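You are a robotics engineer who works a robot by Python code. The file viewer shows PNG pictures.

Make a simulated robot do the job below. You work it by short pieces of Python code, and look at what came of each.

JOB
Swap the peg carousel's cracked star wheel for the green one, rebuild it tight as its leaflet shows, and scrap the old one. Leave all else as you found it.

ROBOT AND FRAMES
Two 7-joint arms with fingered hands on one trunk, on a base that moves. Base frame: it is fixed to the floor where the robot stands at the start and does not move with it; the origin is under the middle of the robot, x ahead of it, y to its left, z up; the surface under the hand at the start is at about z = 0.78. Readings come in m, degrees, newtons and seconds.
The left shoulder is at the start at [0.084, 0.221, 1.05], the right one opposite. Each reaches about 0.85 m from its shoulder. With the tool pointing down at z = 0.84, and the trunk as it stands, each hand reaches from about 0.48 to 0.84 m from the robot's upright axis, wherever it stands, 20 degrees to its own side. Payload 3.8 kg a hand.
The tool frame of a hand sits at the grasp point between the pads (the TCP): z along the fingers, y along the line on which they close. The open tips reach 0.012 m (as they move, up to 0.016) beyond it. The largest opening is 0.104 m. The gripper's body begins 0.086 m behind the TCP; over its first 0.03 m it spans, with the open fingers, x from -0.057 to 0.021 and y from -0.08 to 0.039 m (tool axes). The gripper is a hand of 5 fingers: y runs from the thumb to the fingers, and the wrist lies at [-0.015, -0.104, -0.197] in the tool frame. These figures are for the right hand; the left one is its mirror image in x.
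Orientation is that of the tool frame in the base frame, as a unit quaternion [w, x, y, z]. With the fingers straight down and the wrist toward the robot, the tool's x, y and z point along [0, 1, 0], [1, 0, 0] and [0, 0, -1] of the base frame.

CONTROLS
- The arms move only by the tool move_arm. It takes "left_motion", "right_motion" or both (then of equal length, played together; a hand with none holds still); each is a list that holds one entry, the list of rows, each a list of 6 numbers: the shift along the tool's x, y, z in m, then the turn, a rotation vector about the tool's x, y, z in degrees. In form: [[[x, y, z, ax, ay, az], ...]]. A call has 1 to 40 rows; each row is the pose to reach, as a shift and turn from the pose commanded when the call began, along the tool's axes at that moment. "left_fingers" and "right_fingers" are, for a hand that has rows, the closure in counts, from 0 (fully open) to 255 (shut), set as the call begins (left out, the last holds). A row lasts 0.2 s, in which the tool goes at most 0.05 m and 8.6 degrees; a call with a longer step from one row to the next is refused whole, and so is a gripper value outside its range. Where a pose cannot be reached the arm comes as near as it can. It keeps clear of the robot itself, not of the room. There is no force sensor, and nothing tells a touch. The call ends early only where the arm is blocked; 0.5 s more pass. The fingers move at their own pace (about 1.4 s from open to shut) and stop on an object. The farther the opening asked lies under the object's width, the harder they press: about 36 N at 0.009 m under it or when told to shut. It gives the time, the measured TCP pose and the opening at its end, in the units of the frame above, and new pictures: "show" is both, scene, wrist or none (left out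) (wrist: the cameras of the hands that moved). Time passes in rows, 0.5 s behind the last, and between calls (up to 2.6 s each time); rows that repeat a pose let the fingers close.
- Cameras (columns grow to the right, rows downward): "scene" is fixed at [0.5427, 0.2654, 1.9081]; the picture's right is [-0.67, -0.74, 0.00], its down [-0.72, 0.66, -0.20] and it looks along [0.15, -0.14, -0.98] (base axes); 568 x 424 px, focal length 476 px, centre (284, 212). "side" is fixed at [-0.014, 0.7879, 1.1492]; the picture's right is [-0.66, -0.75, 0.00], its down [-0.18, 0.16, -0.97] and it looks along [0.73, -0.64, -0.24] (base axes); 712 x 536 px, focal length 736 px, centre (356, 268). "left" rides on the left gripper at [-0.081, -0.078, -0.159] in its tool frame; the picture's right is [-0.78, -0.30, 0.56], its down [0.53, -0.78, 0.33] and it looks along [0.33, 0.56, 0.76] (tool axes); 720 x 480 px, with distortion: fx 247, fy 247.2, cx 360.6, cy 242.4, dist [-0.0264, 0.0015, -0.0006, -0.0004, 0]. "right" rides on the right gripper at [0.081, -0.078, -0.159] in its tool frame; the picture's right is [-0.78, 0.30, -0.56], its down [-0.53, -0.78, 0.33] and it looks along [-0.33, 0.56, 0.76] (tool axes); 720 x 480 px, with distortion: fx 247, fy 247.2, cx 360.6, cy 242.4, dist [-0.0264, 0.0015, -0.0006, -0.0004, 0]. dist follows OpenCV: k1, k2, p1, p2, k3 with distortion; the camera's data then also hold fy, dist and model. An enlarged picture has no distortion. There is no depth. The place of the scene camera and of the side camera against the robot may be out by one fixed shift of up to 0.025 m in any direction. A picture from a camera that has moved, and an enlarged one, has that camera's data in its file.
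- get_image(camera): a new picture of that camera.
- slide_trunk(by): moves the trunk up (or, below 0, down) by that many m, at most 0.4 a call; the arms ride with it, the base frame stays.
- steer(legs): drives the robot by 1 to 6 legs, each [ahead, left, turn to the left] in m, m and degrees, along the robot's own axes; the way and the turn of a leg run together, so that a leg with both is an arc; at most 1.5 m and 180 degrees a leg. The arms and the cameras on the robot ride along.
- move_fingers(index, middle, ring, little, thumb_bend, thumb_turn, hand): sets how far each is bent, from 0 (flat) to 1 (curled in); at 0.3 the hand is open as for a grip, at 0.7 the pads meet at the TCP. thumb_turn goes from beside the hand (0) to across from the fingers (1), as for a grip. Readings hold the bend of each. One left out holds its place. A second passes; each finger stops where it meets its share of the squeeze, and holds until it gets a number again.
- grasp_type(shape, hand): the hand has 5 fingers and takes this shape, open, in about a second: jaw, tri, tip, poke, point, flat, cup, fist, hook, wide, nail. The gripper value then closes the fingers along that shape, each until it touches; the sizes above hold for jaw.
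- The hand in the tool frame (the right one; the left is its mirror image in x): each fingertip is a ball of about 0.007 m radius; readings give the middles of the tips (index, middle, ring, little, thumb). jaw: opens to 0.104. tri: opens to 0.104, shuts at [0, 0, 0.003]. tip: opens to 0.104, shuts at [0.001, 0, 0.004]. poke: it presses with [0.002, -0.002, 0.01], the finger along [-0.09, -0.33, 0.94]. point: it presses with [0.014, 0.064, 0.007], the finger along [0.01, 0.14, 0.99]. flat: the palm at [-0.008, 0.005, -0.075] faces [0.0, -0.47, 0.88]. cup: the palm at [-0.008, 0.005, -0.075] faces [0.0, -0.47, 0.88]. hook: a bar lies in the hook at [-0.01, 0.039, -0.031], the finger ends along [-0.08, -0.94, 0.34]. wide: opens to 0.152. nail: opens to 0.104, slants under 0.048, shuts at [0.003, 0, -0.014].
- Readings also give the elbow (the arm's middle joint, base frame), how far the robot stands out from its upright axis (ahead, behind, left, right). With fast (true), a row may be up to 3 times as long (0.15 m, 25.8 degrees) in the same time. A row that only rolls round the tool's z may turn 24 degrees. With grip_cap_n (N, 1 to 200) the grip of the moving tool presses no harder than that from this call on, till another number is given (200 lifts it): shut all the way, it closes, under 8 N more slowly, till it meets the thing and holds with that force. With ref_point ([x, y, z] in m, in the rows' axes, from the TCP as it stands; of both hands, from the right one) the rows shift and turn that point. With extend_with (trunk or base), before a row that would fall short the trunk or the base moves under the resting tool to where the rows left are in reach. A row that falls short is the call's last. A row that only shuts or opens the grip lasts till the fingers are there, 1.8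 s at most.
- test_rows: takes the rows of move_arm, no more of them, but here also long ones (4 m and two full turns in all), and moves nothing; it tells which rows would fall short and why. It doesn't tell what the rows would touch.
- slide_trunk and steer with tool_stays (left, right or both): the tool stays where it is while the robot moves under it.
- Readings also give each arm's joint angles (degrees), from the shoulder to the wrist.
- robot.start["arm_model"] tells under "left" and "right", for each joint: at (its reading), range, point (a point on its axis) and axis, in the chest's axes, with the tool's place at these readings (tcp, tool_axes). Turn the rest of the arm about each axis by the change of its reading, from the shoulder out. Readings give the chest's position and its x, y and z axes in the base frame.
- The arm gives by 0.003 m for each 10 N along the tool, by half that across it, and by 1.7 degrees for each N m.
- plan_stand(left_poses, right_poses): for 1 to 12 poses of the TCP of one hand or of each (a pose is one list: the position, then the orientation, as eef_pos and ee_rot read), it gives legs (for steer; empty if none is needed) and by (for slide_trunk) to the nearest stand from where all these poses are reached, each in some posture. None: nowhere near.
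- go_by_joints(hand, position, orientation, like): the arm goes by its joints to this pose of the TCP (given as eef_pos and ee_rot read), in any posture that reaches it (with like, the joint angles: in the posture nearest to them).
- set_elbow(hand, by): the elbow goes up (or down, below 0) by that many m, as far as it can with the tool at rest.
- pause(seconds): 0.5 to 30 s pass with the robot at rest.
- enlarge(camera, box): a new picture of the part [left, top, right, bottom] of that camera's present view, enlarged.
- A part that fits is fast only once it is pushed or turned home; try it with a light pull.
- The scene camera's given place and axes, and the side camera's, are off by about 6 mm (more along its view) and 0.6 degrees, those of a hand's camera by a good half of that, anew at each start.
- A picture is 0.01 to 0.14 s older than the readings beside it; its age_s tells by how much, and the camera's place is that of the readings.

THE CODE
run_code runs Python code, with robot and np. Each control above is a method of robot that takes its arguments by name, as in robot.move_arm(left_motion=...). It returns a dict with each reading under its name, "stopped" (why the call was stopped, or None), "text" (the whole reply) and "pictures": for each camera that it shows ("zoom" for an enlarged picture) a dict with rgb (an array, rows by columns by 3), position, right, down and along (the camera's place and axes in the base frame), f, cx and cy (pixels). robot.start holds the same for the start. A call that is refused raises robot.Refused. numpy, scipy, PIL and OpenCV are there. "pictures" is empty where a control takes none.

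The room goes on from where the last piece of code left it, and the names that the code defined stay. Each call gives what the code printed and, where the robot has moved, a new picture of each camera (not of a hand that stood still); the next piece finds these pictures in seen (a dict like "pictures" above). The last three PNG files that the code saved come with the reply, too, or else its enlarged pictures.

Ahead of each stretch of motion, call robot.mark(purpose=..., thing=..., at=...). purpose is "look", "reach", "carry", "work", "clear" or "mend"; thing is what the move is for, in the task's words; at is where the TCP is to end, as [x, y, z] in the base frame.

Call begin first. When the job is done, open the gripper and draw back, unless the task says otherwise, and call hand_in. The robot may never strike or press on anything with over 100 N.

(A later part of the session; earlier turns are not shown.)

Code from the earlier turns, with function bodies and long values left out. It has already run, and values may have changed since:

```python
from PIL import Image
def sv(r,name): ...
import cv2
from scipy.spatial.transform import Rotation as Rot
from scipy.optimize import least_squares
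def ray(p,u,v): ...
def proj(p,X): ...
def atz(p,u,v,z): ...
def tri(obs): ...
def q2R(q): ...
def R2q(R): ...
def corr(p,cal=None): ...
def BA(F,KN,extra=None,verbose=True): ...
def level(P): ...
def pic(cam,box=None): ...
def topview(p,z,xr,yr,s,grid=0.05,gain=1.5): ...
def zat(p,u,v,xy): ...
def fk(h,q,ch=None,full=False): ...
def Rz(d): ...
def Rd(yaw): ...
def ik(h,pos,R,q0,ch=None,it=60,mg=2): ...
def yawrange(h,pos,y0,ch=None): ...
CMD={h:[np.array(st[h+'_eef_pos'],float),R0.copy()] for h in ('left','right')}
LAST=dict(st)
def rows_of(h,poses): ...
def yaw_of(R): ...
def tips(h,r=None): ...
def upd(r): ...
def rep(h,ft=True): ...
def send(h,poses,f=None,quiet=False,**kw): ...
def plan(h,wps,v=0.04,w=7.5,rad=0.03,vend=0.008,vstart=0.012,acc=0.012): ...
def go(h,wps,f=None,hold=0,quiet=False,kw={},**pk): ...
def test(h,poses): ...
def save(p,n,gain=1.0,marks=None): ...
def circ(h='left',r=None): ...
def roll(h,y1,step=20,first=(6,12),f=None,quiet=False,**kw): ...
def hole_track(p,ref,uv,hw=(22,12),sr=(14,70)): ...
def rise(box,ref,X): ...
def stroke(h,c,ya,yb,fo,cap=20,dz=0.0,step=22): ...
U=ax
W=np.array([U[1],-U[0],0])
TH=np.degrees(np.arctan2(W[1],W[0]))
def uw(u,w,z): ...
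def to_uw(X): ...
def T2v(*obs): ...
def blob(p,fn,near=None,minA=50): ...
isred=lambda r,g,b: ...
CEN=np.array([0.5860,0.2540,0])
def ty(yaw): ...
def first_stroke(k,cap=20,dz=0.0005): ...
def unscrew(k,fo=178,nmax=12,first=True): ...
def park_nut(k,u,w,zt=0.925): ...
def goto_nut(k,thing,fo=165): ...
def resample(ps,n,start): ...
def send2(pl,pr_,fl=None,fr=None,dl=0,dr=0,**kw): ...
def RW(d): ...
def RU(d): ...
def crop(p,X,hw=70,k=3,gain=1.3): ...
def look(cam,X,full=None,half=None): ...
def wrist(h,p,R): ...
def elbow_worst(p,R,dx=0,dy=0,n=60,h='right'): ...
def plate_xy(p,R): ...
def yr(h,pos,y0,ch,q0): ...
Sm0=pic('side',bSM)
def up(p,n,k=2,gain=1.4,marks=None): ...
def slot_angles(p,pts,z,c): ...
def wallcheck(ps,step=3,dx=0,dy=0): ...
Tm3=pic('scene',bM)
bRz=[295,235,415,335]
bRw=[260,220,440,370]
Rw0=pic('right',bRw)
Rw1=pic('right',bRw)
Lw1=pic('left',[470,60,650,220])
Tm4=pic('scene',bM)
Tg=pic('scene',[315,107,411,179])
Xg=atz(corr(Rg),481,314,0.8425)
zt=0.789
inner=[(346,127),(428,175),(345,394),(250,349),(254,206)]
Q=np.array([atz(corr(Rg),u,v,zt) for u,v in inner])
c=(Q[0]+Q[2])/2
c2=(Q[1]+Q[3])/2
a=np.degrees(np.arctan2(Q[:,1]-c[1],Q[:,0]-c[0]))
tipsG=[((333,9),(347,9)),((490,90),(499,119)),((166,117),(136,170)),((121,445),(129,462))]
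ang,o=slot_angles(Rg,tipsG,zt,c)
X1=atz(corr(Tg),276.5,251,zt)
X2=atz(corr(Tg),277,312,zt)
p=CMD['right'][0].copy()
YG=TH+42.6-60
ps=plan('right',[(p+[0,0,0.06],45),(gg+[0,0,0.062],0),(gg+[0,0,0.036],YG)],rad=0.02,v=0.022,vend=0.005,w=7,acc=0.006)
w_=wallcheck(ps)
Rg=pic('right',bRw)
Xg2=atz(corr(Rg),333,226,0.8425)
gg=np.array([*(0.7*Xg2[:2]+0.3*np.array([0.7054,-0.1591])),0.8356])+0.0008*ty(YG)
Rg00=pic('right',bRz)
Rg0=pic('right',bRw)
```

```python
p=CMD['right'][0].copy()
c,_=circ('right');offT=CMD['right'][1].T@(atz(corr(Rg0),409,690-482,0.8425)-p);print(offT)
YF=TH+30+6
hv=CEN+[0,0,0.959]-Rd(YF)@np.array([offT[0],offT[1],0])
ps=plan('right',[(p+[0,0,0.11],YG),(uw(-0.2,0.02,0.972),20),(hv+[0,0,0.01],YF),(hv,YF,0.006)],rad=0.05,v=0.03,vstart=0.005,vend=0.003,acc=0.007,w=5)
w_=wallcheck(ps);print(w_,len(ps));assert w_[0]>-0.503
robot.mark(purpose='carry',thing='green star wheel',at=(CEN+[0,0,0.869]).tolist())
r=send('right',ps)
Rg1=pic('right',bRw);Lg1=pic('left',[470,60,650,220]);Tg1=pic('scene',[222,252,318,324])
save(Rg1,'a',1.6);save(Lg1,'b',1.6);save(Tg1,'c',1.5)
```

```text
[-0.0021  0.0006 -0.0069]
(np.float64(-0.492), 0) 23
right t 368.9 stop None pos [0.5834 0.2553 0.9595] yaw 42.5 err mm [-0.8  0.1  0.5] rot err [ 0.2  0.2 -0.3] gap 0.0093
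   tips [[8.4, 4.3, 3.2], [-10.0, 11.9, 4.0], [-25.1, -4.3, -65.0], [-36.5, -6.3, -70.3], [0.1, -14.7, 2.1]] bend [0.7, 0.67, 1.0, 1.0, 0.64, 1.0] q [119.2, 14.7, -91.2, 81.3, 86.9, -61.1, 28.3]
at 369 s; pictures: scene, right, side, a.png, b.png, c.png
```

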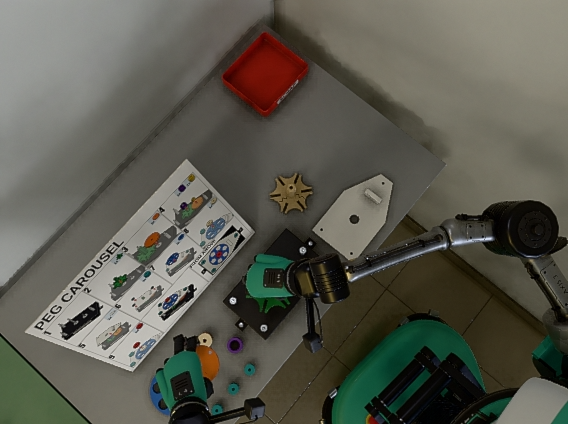

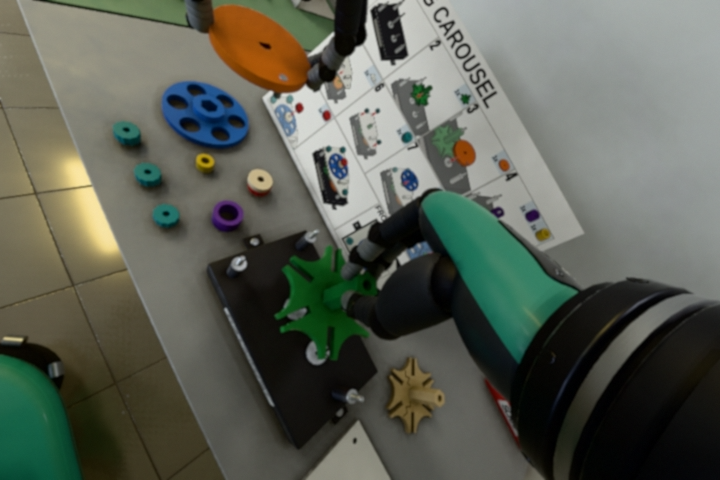

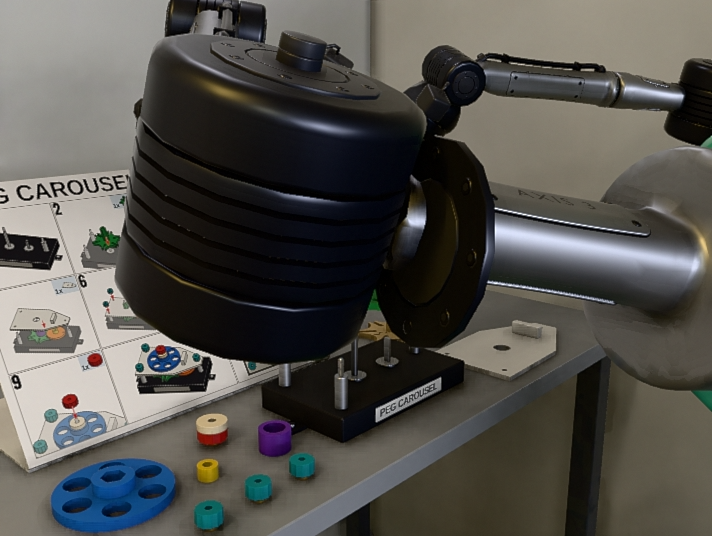

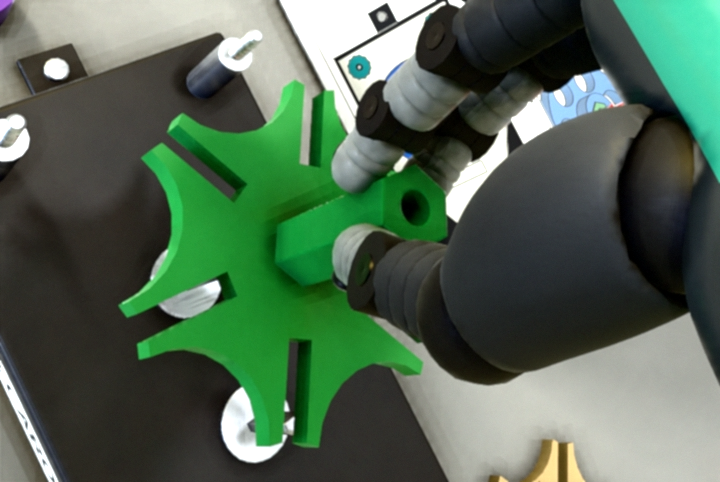

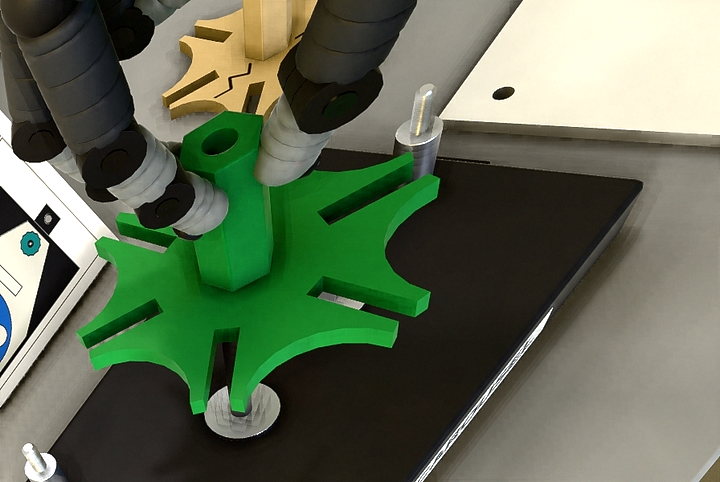

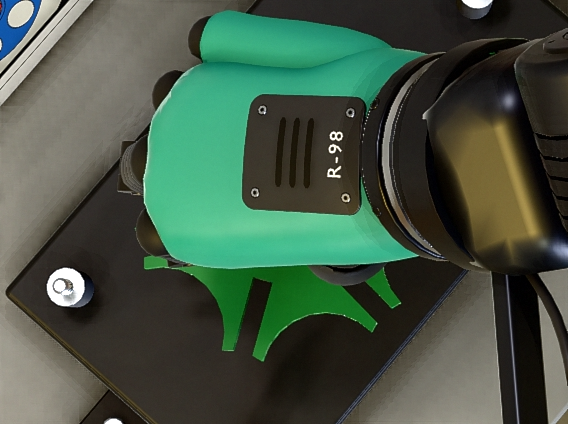

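```python
from scipy.ndimage import map_coordinates, gaussian_filter
def seg(a,b,n):
    a=np.array(a,float);b=np.array(b,float);t=(np.arange(n)+0.5)[:,None]/n;d=(b-a)/np.linalg.norm(b-a)
    return np.hstack([a+t*(b-a),np.tile(d,(n,1))])
def ring(c,r,n,a0=0,a1=360):
    t=np.radians(a0+(a1-a0)*(np.arange(n)+0.5)/n)
    return np.stack([c[0]+r*np.cos(t),c[1]+r*np.sin(t),np.full(n,c[2]),-np.sin(t),np.cos(t),0*t],1)
def poly(pts,z,ds=0.0015,trim=0.0005):
    o=[]
    for i in range(len(pts)):
        a=np.array([*pts[i],z]);b=np.array([*pts[(i+1)%len(pts)],z]);L=np.linalg.norm(b-a);d=(b-a)/L
        o.append(seg(a+d*trim,b-d*trim,max(2,int(L/ds))))
    return np.vstack(o)
def xf(M,t,R): return np.hstack([M[:,:3]@R.T+t,M[:,3:]@R.T])
def snap(p,pc,Mw,rng,thr=3.0):
    if '_g' not in p: p['_g']=np.stack([gaussian_filter(np.sqrt(p['rgb'][...,c].astype(float))*16,0.9) for c in range(3)])
    uv=proj(pc,Mw[:,:3]);d=proj(pc,Mw[:,:3]+1e-4*Mw[:,3:])-uv;d/=np.linalg.norm(d,axis=1)[:,None]+1e-12;n=np.stack([-d[:,1],d[:,0]],1)
    s=np.arange(-rng-1,rng+1.01,0.25);pts=uv[:,None,:]+s[None,:,None]*n[:,None,:]
    v=sum(np.stack([map_coordinates(g,[(pts+k*d[:,None,:])[...,1]-0.5,(pts+k*d[:,None,:])[...,0]-0.5],order=1,mode='nearest') for g in p['_g']]) for k in(-1.5,0,1.5))/3
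    g=np.linalg.norm(v[:,:,4:]-v[:,:,:-4],axis=0);s=s[2:-2]
    pk=(g[:,1:-1]>=g[:,:-2])&(g[:,1:-1]>g[:,2:])&(g[:,1:-1]>thr);s=s[1:-1];g=g[:,1:-1]
    sc=np.where(pk,np.minimum(g,15)*np.exp(-0.5*(s/(0.6*rng))**2),0);j=sc.argmax(1)
    Hh,Ww=p['rgb'].shape[:2];ok=(sc.max(1)>0)&(uv[:,0]>3)&(uv[:,1]>3)&(uv[:,0]<Ww-3)&(uv[:,1]<Hh-3)
    if p.get('_mask') is not None:
        ok&=p['_mask'][np.clip(uv[:,1].astype(int),0,Hh-1),np.clip(uv[:,0].astype(int),0,Ww-1)]
    return uv+s[j][:,None]*n,n,ok
def excl(p,*polys):
    m=np.ones(p['rgb'].shape[:2],np.uint8)
    for q in polys: cv2.fillPoly(m,[np.array(q,np.int32)],0)
    p['_mask']=m>0
def cam(p): return p.get('_pc') or corr(p)
def efit(views,M,t0,R0_,rngs=(8,5,3,2,1.5),prior=(0.004,0.004,0.004,5,5,10),thr=3.0,verbose=True):
    t0=np.array(t0,float);x=np.zeros(6);pr=np.array(prior,float);pr[3:]=np.radians(pr[3:])
    pose=lambda x:(t0+x[:3],Rot.from_rotvec(x[3:]).as_matrix()@R0_)
    Ms=M if isinstance(M,list) else [M]*len(views)
    for rg in rngs:
        S=[snap(p,cam(p),xf(m,*pose(x)),rg,thr) for p,m in zip(views,Ms)]
        def res(x):
            t,R=pose(x);return np.concatenate([((proj(cam(p),m[ok,:3]@R.T+t)-q[ok])*n[ok]).sum(1) for p,m,(q,n,ok) in zip(views,Ms,S)]+[x/pr])
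        s=least_squares(res,x,loss='cauchy',f_scale=max(0.6,rg/4),x_scale=[1e-3]*3+[0.02]*3);x=s.x
    r=res(x)[:-6];t,R=pose(x)
    if verbose: print('  n',len(r),'of',sum(len(m) for m in Ms),'inl',int((abs(r)<0.8).sum()),'med %.2f'%np.median(abs(r)))
    return t,R
def camfix(p,Mw,**k):
    p.pop('_pc',None);pc=corr(p);c=Mw[:,:3].mean(0);M=Mw.copy();M[:,:3]-=c
    t,R=efit([p],M,c,np.eye(3),prior=(0.0008,0.0008,0.0008,0.15,0.15,0.15),**k)
    p['_pc']=dict(pc,position=R.T@(pc['position']-t)+c,right=R.T@pc['right'],down=R.T@pc['down'],along=R.T@pc['along'])
    return np.round((t-c)*1000,2),np.round(Rot.from_matrix(R).as_rotvec(degrees=True),2)
def over(p,Ms,gain=1.4,k=1):
    im=cv2.resize(np.clip(p['rgb']*float(gain),0,255).astype(np.uint8),None,fx=k,fy=k,interpolation=cv2.INTER_CUBIC)
    for M in Ms:
        for u,v in proj(cam(p),M[:,:3])*k:
            if 0<=u<im.shape[1] and 0<=v<im.shape[0]: im[int(v),int(u)]=(255,0,255)
    return im
def desc(t,R): 
    z=R[:,2];return 'uw mm %s z %.4f tilt(u,w) %.2f %.2f yaw-TH %.2f'%(np.round(to_uw(t)[:2]*1000,2),t[2],np.degrees(z@U),np.degrees(z@W),np.degrees(np.arctan2(R[1,0],R[0,0]))-TH)
# wheel outline from the top view
for nm,pts in (('tip',[(306,344),(315,328),(266,384),(279,374),(683,724),(677,742),(708,695),(723,685)]),('inner',[(383,460),(406,434),(583,634),(608,607)]),('arc',[(304,470),(686,595),(595,715),(380,354)])):
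    print(nm,np.round([to_uw(atz(corr(Tm3),u/2,v/2,0.8228))[:2]*1000 for u,v in pts],1).tolist())
print('washers',[np.round(to_uw(atz(corr(Tm4),u/2,v/2,0.8151))[:2]*1000,1) for u,v in [(495,534),(422,534),(568,534),(696,297),(623,297),(769,297)]])
print('posts',[np.round(to_uw(atz(corr(Tm4),u/2,v/2,0.8481))[:2]*1000,1) for u,v in [(62,657),(23,657),(100,657),(883,63),(846,63),(920,63)]])
```

```text
tip [[-3.8, 50.6], [-7.2, 51.4], [7.0, 51.4], [3.9, 50.8], [3.5, -51.3], [6.8, -52.6], [-3.7, -51.3], [-6.9, -52.3]]
inner [[3.2, 24.8], [-3.4, 24.7], [3.2, -25.8], [-3.8, -26.1]]
arc [[14.5, 35.1], [-15.2, -36.0], [13.2, -37.4], [-11.6, 38.5]]
washers [array([-0.2, -0.3]), array([ 8.9, 10.3]), array([ -9.4, -11. ]), array([-60. ,  -0.2]), array([-50.8,  10.6]), array([-69.3, -11. ])]
posts [array([69.7, 44.4]), array([74.4, 50. ]), array([65.1, 39.1]), array([-114.7,   -0.1]), array([-110.1,    5.3]), array([-119.3,   -5.4])]
at 369 s; pictures: none, as the robot has not moved
```

```python
RT=Rz(TH)
def wheel_model():
    o=[]
    for k in range(6):
        m=[seg([.0258,s*.0034,0],[.0505,s*.0034,0],12) for s in(1,-1)]+[seg([.0253,-.0028,0],[.0253,.0028,0],4)]
        c=0.06*np.array([np.cos(np.pi/6),np.sin(np.pi/6),0]);m.append(ring(c,0.0228,20,210-56,210+56))
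        m+=[seg([.0512,s*.004,0],[.0518,s*.0065,0],2) for s in(1,-1)]
        o.append(xf(np.vstack(m),np.zeros(3),Rz(60*k)))
    return np.vstack(o)
HEX=[(0.0104*np.cos(a),0.0104*np.sin(a)) for a in np.radians(np.arange(6)*60)]
WTOP=wheel_model();WHUB=np.vstack([poly(HEX,0.0532,0.001),ring([0,0,0.0532],0.00435,24)]);WM=np.vstack([WTOP,WHUB])
t,R=efit([Tm3,Sm0][:1],WTOP,uw(0,0,0.8228),RT,prior=(.004,.004,.0001,.1,.1,5));print(desc(t,R))
STAT={}
for k,c,r_ in (('pA',uw(0.0697,0.0444,0.8481),0.007),('pB',uw(0.0695,-0.0446,0.8481),0.007),('pC',uw(-0.1147,0,0.8481),0.007),('wO',uw(0,0,0.8151),0.014),('wD',uw(-0.06,0,0.8151),0.014)):
    t,R=efit([Tm4],ring([0,0,0],r_,40),c,np.eye(3),rngs=(3,2,1.5),prior=(.002,.002,.00001,.01,.01,.01),verbose=False) if k!='pB' else (c,None)
    STAT[k]=(t,r_);print(k,np.round(to_uw(t)*1000,2))
SM=np.vstack([ring(t,r_,36) for t,r_ in STAT.values()])
for p in (Lw1,Lg1,Rw1,Rg1): print(camfix(p,SM,rngs=(5,3,2)))
tO,RO=efit([Lw1,Rw1],WM,uw(0,0,0.9128),RT);print('old',desc(tO,RO),'bottom',to_uw(tO-RO[:,2]*0.008))
tG,RG=efit([Lg1,Rg1,Tg1],[WM,WM,WTOP],uw(0,0,0.9128),RT);print('green',desc(tG,RG),'bottom',to_uw(tG-RG[:,2]*0.008))
Image.fromarray(np.vstack([over(Lg1,[xf(WM,tG,RG),SM]),over(Rg1,[xf(WM,tG,RG),SM])])).save('a.png')
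Image.fromarray(np.vstack([over(Lw1,[xf(WM,tO,RO),SM],1.1),over(Rw1,[xf(WM,tO,RO),SM],1.1)])).save('b.png')
Image.fromarray(over(Tg1,[xf(WTOP,tG,RG),SM],k=2)).save('c.png')
```

```text
n 312 of 312 inl 287 med 0.25
uw mm [-0.01 -0.62] z 0.8228 tilt(u,w) 0.00 -0.01 yaw-TH 0.07
pA [ 69.72  44.62 848.1 ]
pB [ 69.5 -44.6 848.1]
pC [-114.86   -0.11  848.1 ]
wO [ -0.1   -0.31 815.1 ]
wD [-59.96  -0.28 815.1 ]
  n 98 of 180 inl 86 med 0.20
(array([-0.13,  0.17, -0.92]), array([ 0.01, -0.27, -0.05]))
  n 96 of 180 inl 88 med 0.23
(array([-0.09,  0.2 , -0.95]), array([-0.01, -0.05, -0.1 ]))
  n 88 of 180 inl 76 med 0.30
(array([-0.45,  0.21, -1.17]), array([-0.4 , -0.45,  0.02]))
  n 99 of 180 inl 81 med 0.28
(array([ 0.13, -0.15, -2.19]), array([-0.41, -0.49, -0.01]))
  n 622 of 792 inl 475 med 0.50
old uw mm [-0.63 -0.4 ] z 0.9144 tilt(u,w) -0.11 2.12 yaw-TH -3.07 bottom [-0.0006 -0.0007  0.9064]
  n 393 of 1104 inl 223 med 0.69
green uw mm [ 0.12 -0.08] z 0.9128 tilt(u,w) -0.60 0.09 yaw-TH -0.29 bottom [ 0.0002 -0.0001  0.9048]
at 369 s; pictures: a.png, b.png, c.png
```

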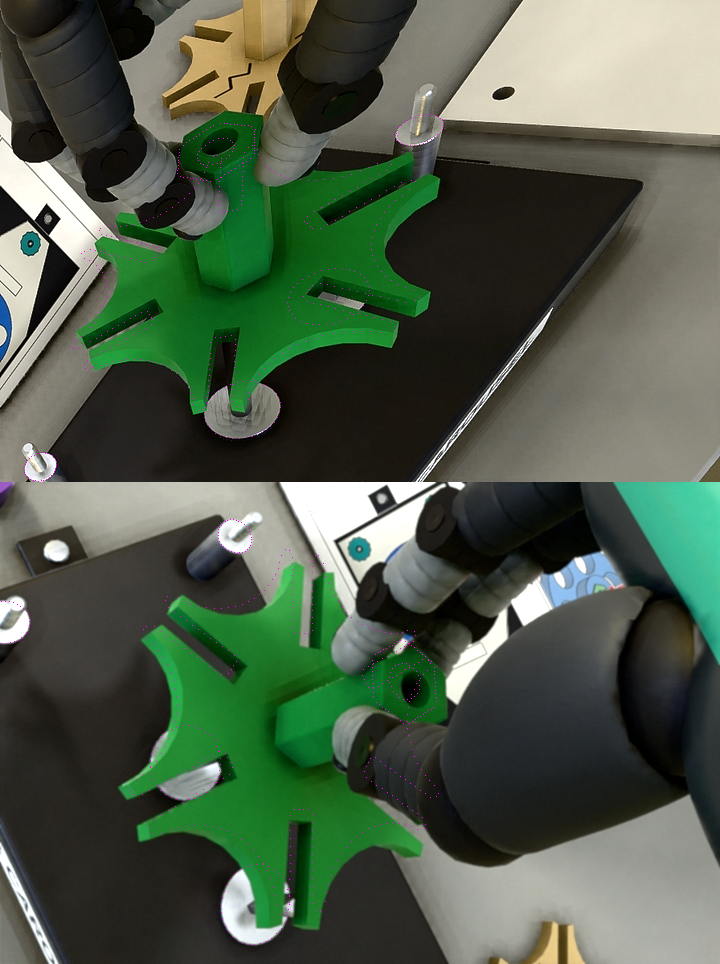

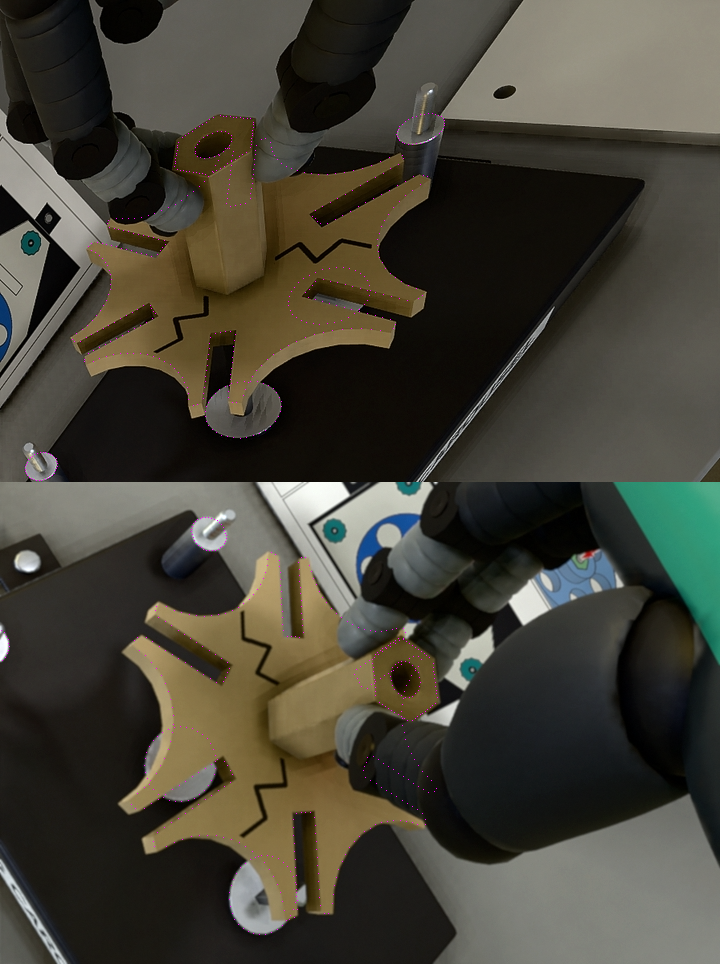

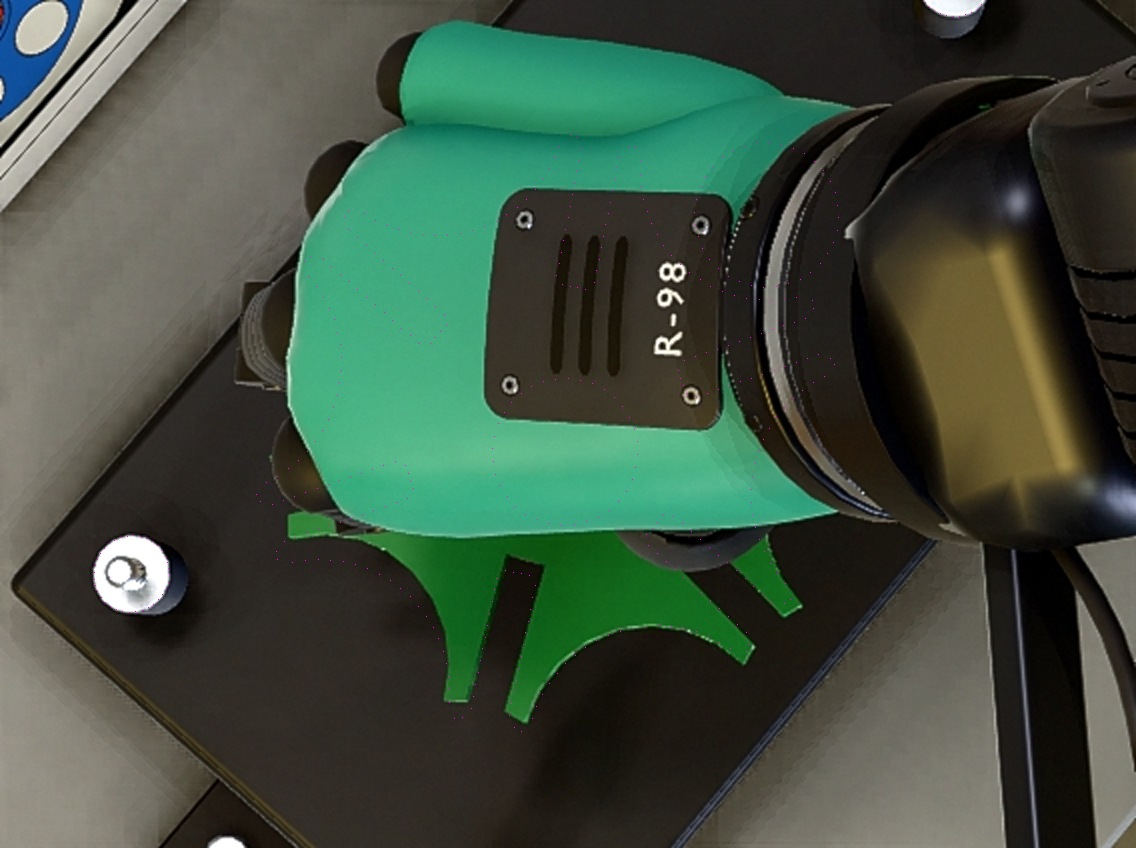

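```python
def score(views,Ms,t,R,thr=3.0):
    n_=0
    for p,m in zip(views,Ms):
        Mw=xf(m,t,R);q,n,ok=snap(p,cam(p),Mw,2,thr);r=((proj(cam(p),Mw[:,:3])-q)*n).sum(1)[ok];n_+=np.exp(-0.5*(r/0.7)**2).sum()
    return n_
def mfit(views,M,t0,R0_,N=16,st=(0.0015,0.0015,0.001),sr=(2,2,3),rngs=(10,6,4,2,1.5),**k):
    Ms=M if isinstance(M,list) else [M]*len(views);rs=np.random.RandomState(1);out=[]
    for i in range(N):
        if i>N*0.6 and out: _,tb,Rb=max(out,key=lambda o:o[0]);f=0.4
        else: tb,Rb,f=np.array(t0),R0_,float(i>0)
        t=tb+f*rs.randn(3)*st;R=Rot.from_rotvec(f*rs.randn(3)*sr,degrees=True).as_matrix()@Rb
        t,R=efit(views,Ms,t,R,rngs=rngs,verbose=False,**k);out.append((score(views,Ms,t,R),t,R))
    out.sort(key=lambda o:-o[0]);print('  scores',[int(o[0]) for o in out[:6]],'of',sum(len(m) for m in Ms))
    return out[0][1],out[0][2]
tG,RG=mfit([Lg1,Rg1,Tg1],[WM,WM,WTOP],uw(-0.001,-0.002,0.9128),RW(-2)@RT);print('green',desc(tG,RG),'bottom',to_uw(tG-RG[:,2]*0.008))
def over(p,Ms,gain=1.4,k=1):
    im=cv2.resize(np.clip(p['rgb']*float(gain),0,255).astype(np.uint8),None,fx=k,fy=k,interpolation=cv2.INTER_CUBIC)
    for M in Ms:
        for u,v in proj(cam(p),M[:,:3])*k:
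            if 0<=u<im.shape[1] and 0<=v<im.shape[0]: im[max(0,int(v)-k//2):int(v)+1,max(0,int(u)-k//2):int(u)+1]=(255,0,255)
    return im
Image.fromarray(np.vstack([over(Lg1,[xf(WM,tG,RG),SM]),over(Rg1,[xf(WM,tG,RG),SM])])).save('a.png')
Image.fromarray(over(Tg1,[xf(WTOP,tG,RG),SM],k=2)).save('c.png')
```

```text
scores [487, 487, 486, 486, 486, 485] of 1104
green uw mm [-3.23 -1.46] z 0.9135 tilt(u,w) 0.09 2.62 yaw-TH -4.88 bottom [-0.0032 -0.0018  0.9055]
at 369 s; pictures: a.png, c.png
```

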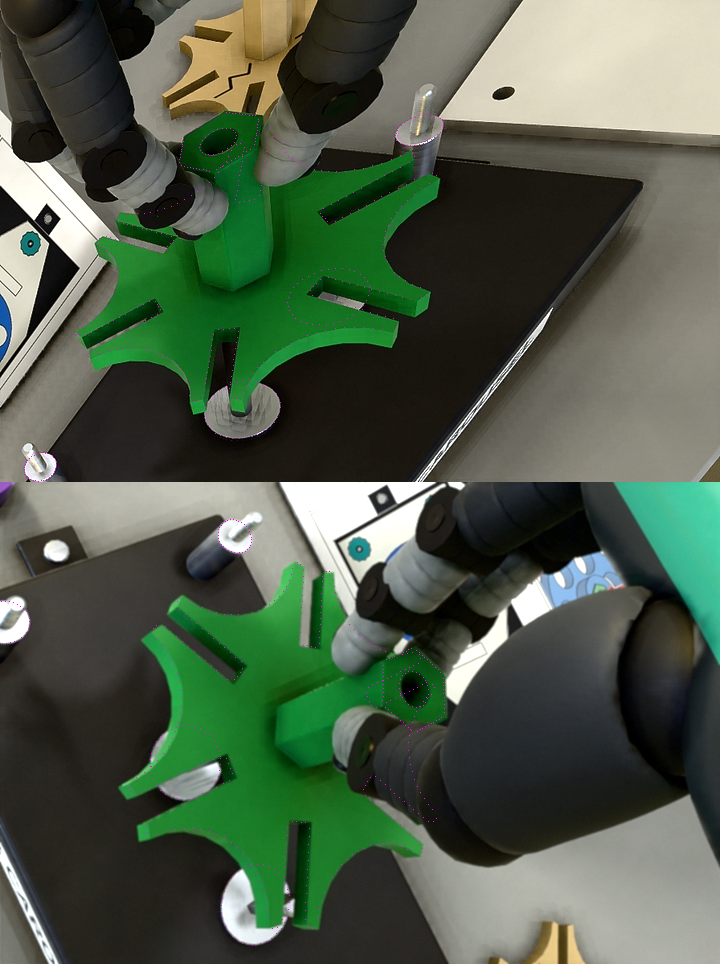

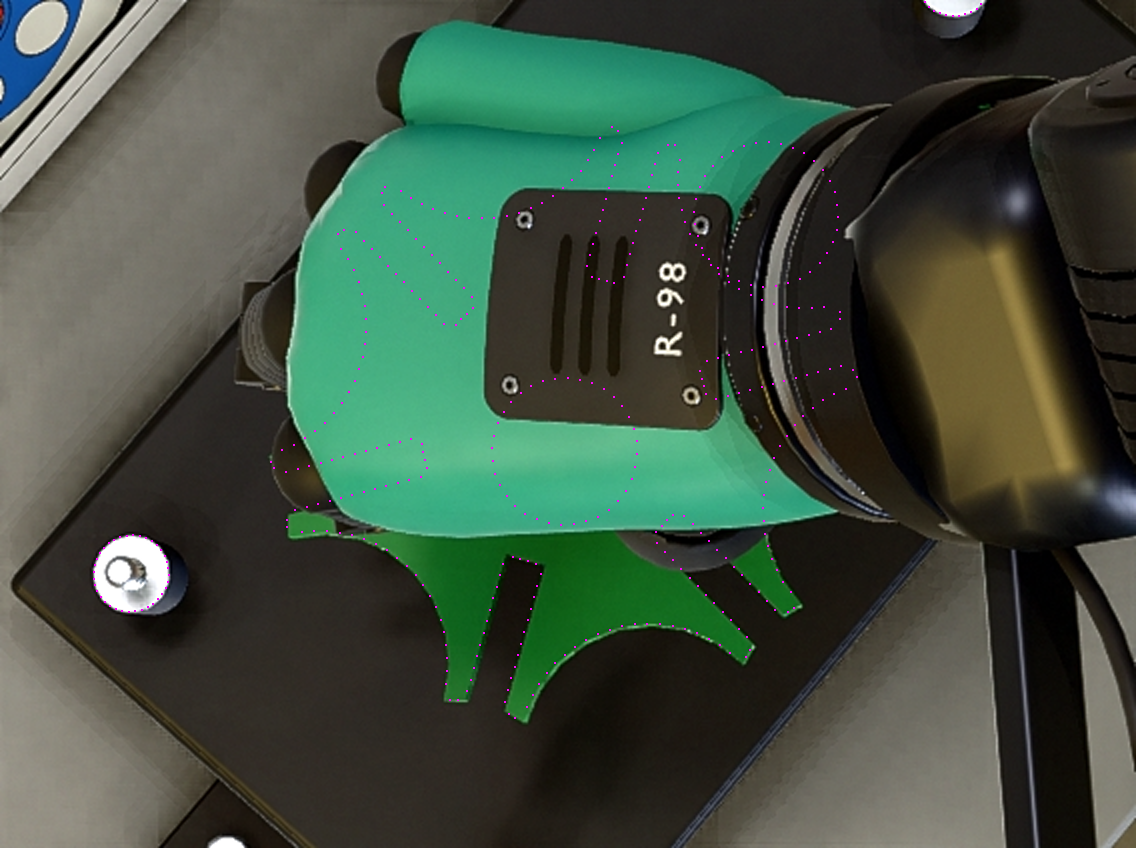

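```python
def carry_to(h,t,R,t2,R2):
    D=R2@R.T; return (np.array(t2)+D@(CMD[h][0]-t),D@CMD[h][1])
AX=uw(-0.0001,-0.00025,0)
pz,Rn=carry_to('right',tG,RG,AX+[0,0,0.9055],RT)
r=go('right',[(pz,Rn,0.004)],vstart=0.003,vend=0.002,w=2.5)
def wheel_meas(z,N=8):
    Rg=pic('right',bRw);Lg=look('left',AX+[0,0,z+0.01],half=95);Tg=pic('scene',[222,252,318,324])
    for p in (Lg,Rg): camfix(p,SM,rngs=(5,3,2),verbose=False)
    t,R=mfit([Lg,Rg,Tg],[WM,WM,WTOP],AX+[0,0,z],RT,N=N);print('green',desc(t,R),'bottom',to_uw(t-R[:,2]*0.008))
    Image.fromarray(np.vstack([over(Lg,[xf(WM,t,R),SM]),over(Rg,[xf(WM,t,R),SM])])).save('a.png')
    return t,R
tG,RG=wheel_meas(0.9055)
```

```text
right t 369.9 stop None pos [0.5832 0.2577 0.9514] yaw 47.6 err mm [ 0.6 -0.1  0.4] rot err [ 0.  -0.3 -0.1] gap 0.0093
   tips [[8.4, 4.3, 3.2], [-9.7, 12.0, 3.3], [-25.1, -4.3, -65.0], [-36.5, -6.3, -70.3], [0.1, -14.7, 2.1]] bend [0.7, 0.67, 1.0, 1.0, 0.64, 1.0] q [117.7, 16.2, -91.0, 83.8, 85.4, -57.9, 24.3]
  scores [418, 416, 416, 414, 414, 414] of 1104
green uw mm [-0.41 -0.02] z 0.9062 tilt(u,w) -0.01 -0.57 yaw-TH -0.22 bottom [-0.0004  0.0001  0.8982]
at 370 s; pictures: scene, right, side, a.png
```

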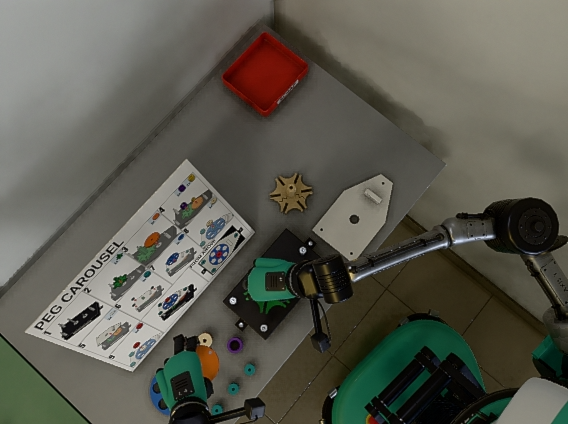

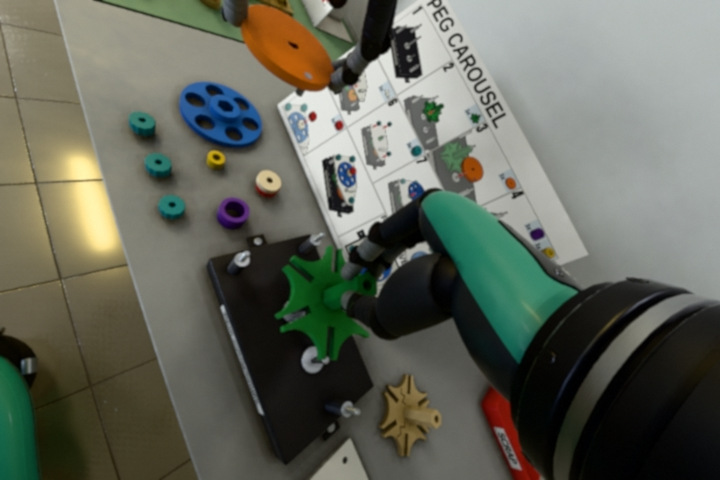

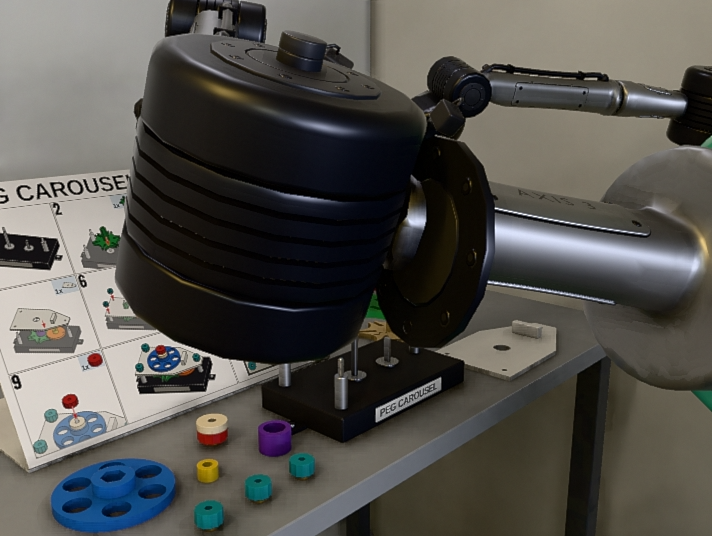

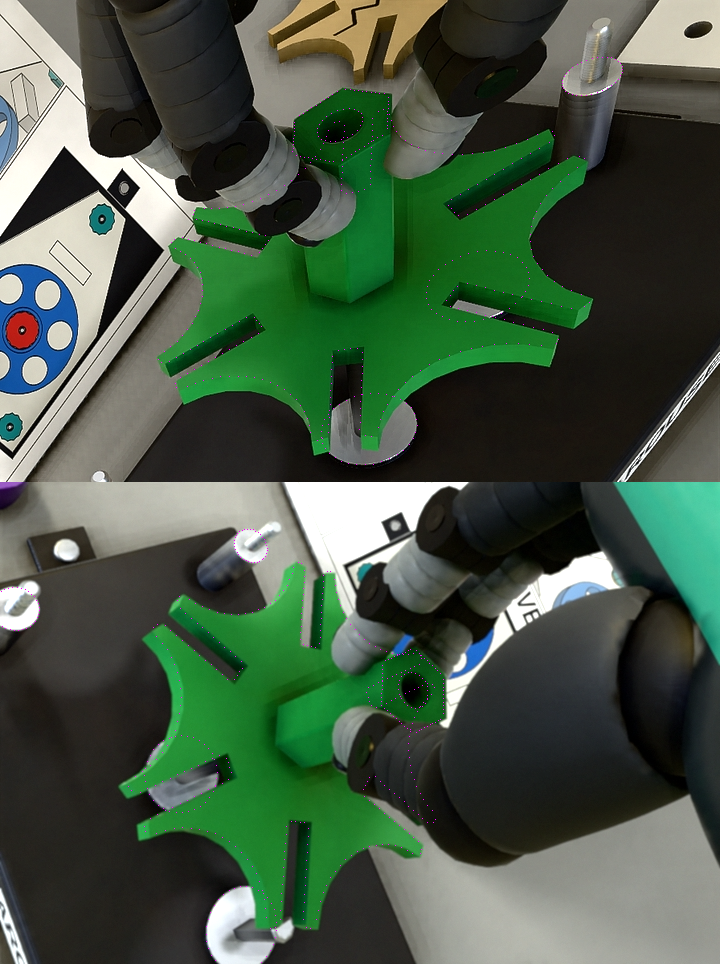

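```python
robot.mark(purpose='work',thing='slide the green star wheel onto its shaft',at=(CEN+[0,0,0.869]).tolist())
pz,Rn=carry_to('right',tG,RG,AX+[0,0,0.9062]+0.0001*U,RU(0.25)@RT if False else Rot.from_rotvec(0.4*Rot.from_matrix(RG@RT.T).as_rotvec()).as_matrix()@RT)
r=go('right',[(pz+[0,0,-0.032],Rn,0.005)],vstart=0.003,vend=0.004)
tG,RG=wheel_meas(0.8742,N=6)
```

```text
right t 371.7 stop None pos [0.5825 0.2588 0.9302] yaw 47.9 err mm [-0.1  0.6 11.2] rot err [ 0.5 -0.3  0.2] gap 0.011
   tips [[8.4, 4.3, 3.2], [-9.6, 11.1, 2.0], [-25.1, -4.3, -65.0], [-36.5, -6.3, -70.3], [-0.8, -14.6, 1.7]] bend [0.71, 0.68, 1.0, 1.0, 0.64, 1.0] q [115.2, 16.3, -91.7, 84.3, 83.4, -55.9, 24.6]
  scores [247, 243, 207, 203, 201, 179] of 1104
green uw mm [-0.95  1.07] z 0.8747 tilt(u,w) -1.01 5.84 yaw-TH -3.71 bottom [-0.0008  0.0003  0.8667]
at 372 s; pictures: scene, right, side, a.png
```

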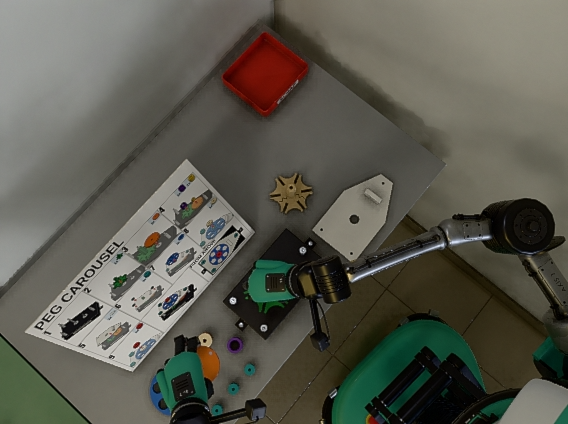

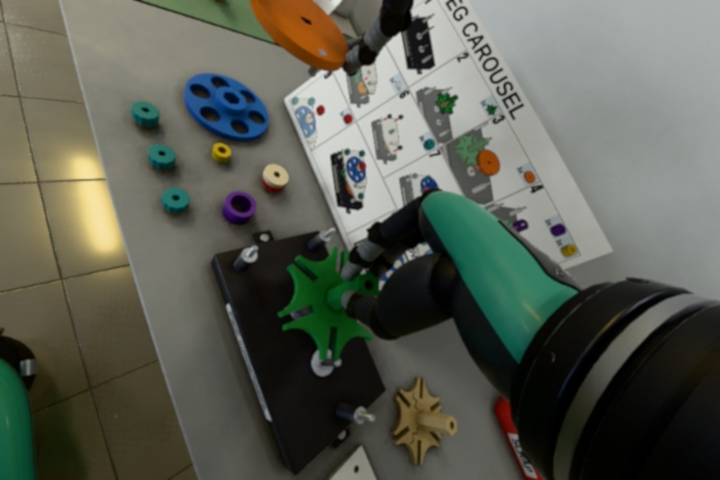

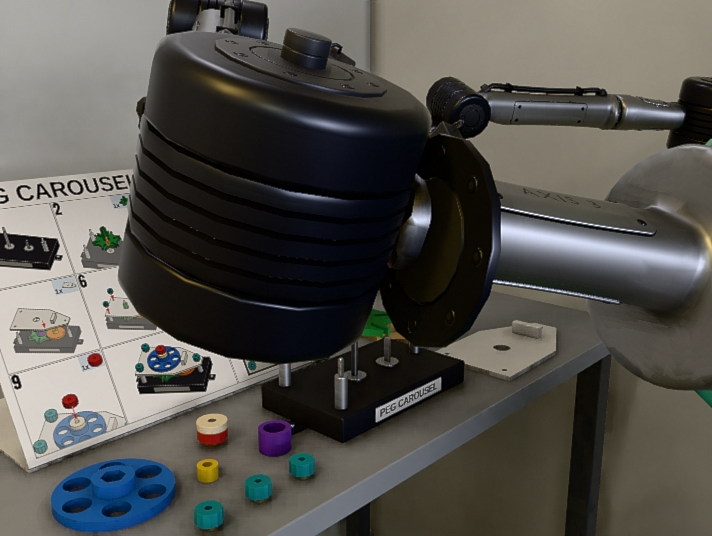

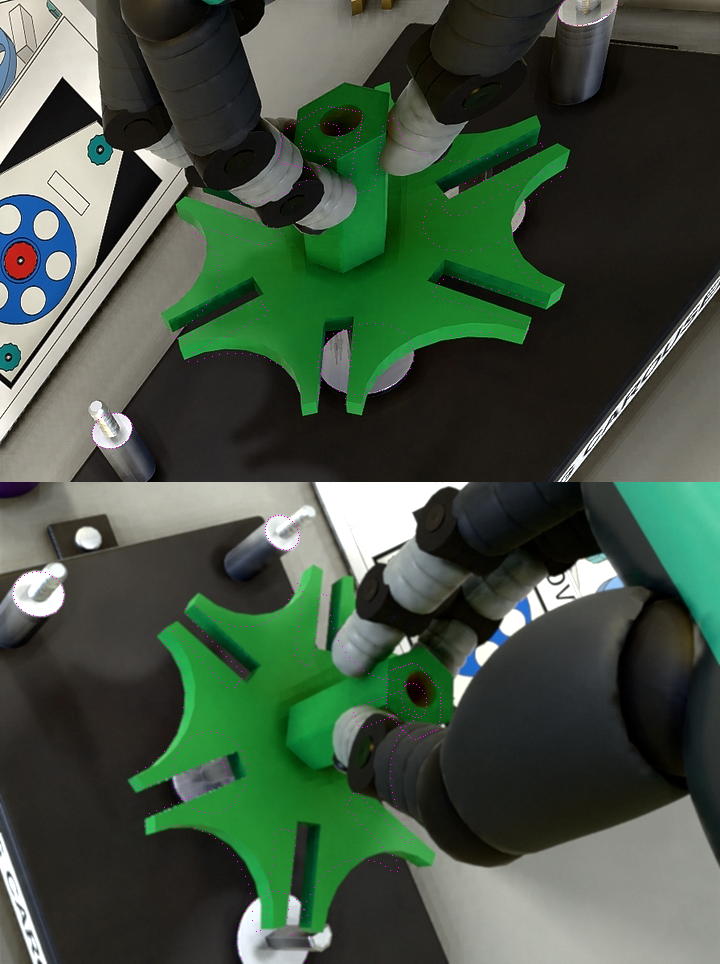

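```python
tG,RG=wheel_meas(0.886,N=20)
Sx=pic('side',[295,300,415,390]);save(Sx,'b',1.3)
```

```text
scores [438, 438, 437, 436, 436, 436] of 1104
green uw mm [0.04 1.23] z 0.8870 tilt(u,w) 0.99 -2.65 yaw-TH -2.53 bottom [-0.0001  0.0016  0.879 ]
at 372 s; pictures: a.png, b.png
```

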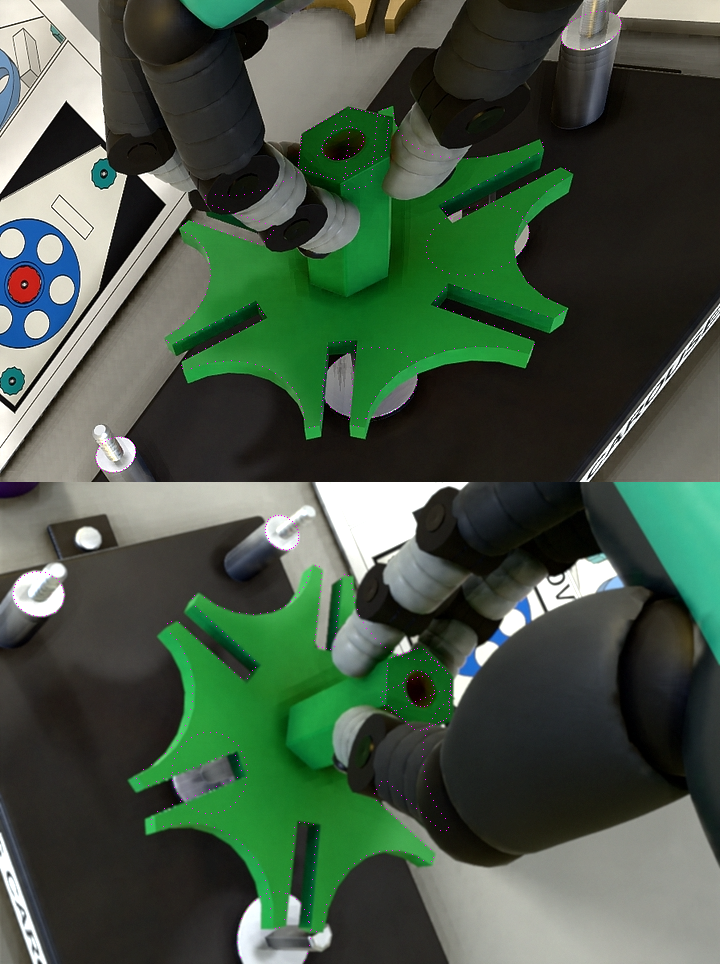

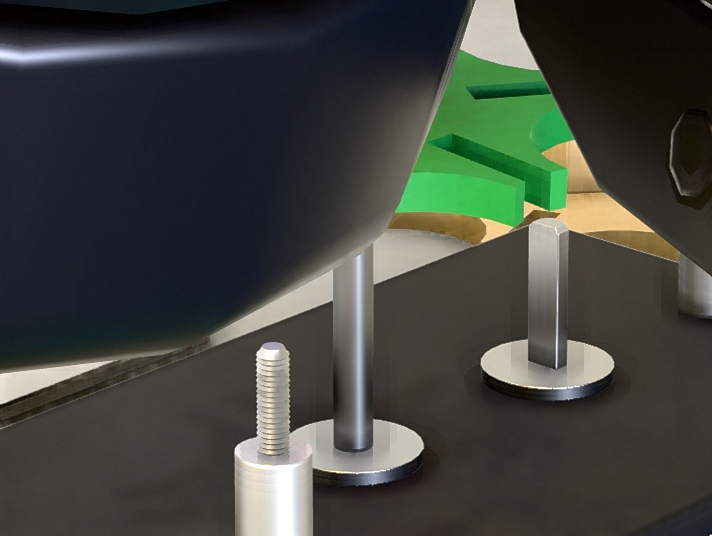

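```python
robot.mark(purpose='mend',thing='green star wheel',at=(CEN+[0,0,0.93]).tolist())
p,Rc=CMD['right']
r=go('right',[(p+[0,0,0.0115],Rc,0.005)],vstart=0.004,vend=0.003)
tG,RG=wheel_meas(0.8875,N=14)
```

```text
right t 372.7 stop None pos [0.5829 0.2577 0.9322] yaw 47.8 err mm [ 0.3 -0.5  1.7] rot err [0.2 0.1 0.1] gap 0.0104
   tips [[8.4, 4.3, 3.2], [-10.8, 10.7, 3.6], [-25.1, -4.3, -65.0], [-36.5, -6.3, -70.3], [-0.8, -14.6, 1.7]] bend [0.71, 0.68, 1.0, 1.0, 0.64, 1.0] q [116.9, 16.1, -92.8, 84.0, 85.4, -55.9, 24.3]
  scores [471, 470, 470, 469, 468, 466] of 1104
green uw mm [-0.05  1.58] z 0.8872 tilt(u,w) 0.02 -1.60 yaw-TH -2.11 bottom [-0.0001  0.0018  0.8792]
at 373 s; pictures: scene, side, a.png
```

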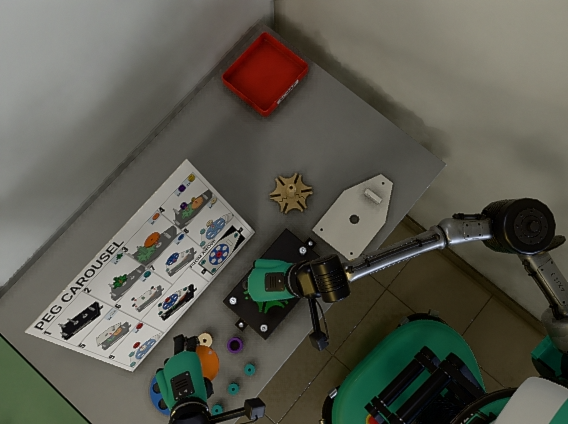

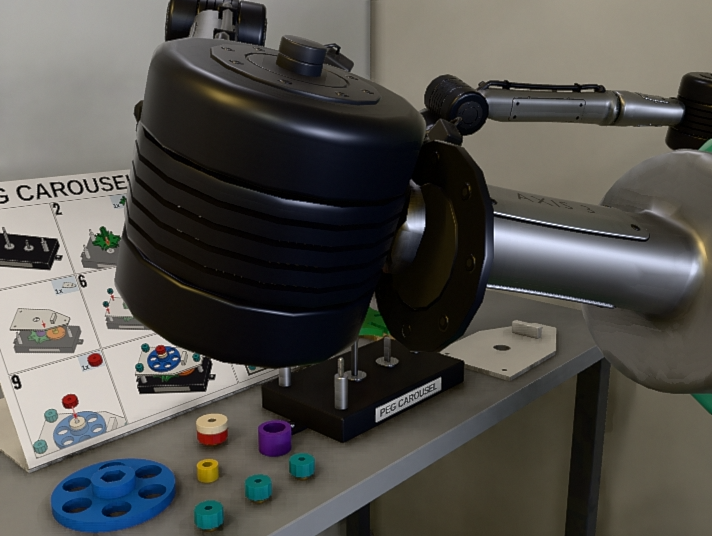

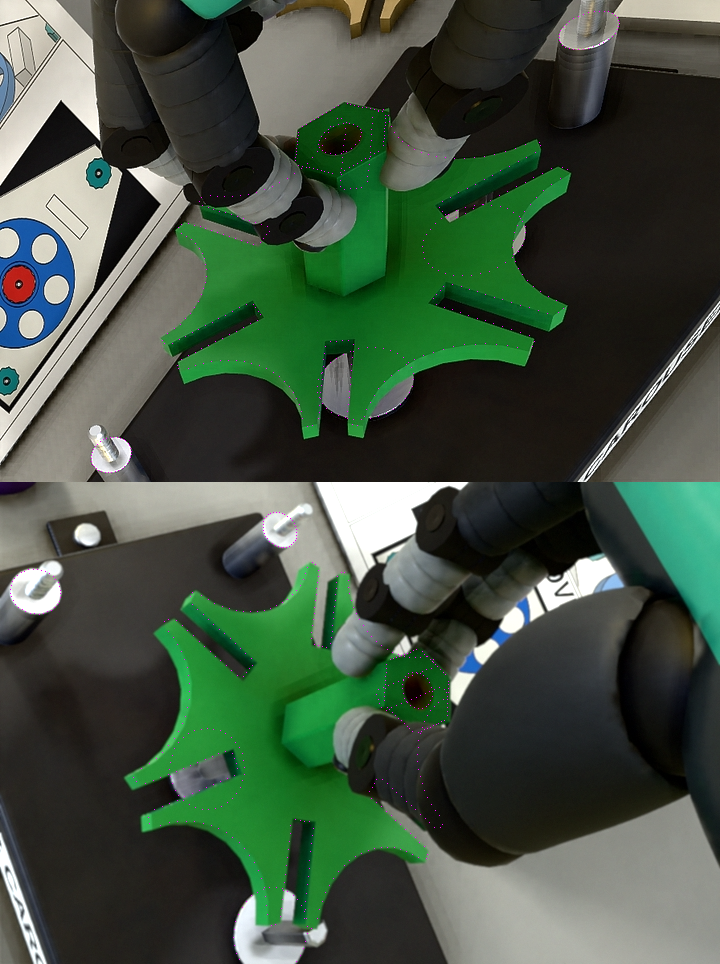

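```python
print('stud tip',to_uw(atz(corr(Tm4),481/2,513/2,0.8938)))
half=Rot.from_rotvec(0.4*Rot.from_matrix(RG@RT.T).as_rotvec()).as_matrix()@RT
pz,Rn=carry_to('right',tG,RG,uw(0,0.0006,tG[2]+0.0025),half)
r=go('right',[(pz,Rn,0.002)],vstart=0.002,vend=0.002,w=2)
tG,RG=wheel_meas(0.8885,N=14)
```

```text
stud tip [-0.0006  0.0001  0.8938]
right t 373.5 stop None pos [0.5816 0.2591 0.9338] yaw 49.1 err mm [-0.7  0.9  0.7] rot err [-0.1  0.1  0.1] gap 0.01
   tips [[8.4, 4.3, 3.2], [-11.5, 12.5, 4.0], [-25.1, -4.3, -65.0], [-36.5, -6.3, -70.3], [-1.1, -15.5, 3.4]] bend [0.71, 0.68, 1.0, 1.0, 0.64, 1.0] q [116.6, 15.7, -91.9, 82.7, 87.3, -56.8, 21.7]
  scores [441, 440, 439, 438, 437, 437] of 1104
green uw mm [1.34 0.4 ] z 0.8887 tilt(u,w) -1.02 -0.40 yaw-TH 0.63 bottom [0.0015 0.0005 0.8807]
at 373 s; pictures: scene, side, a.png
```

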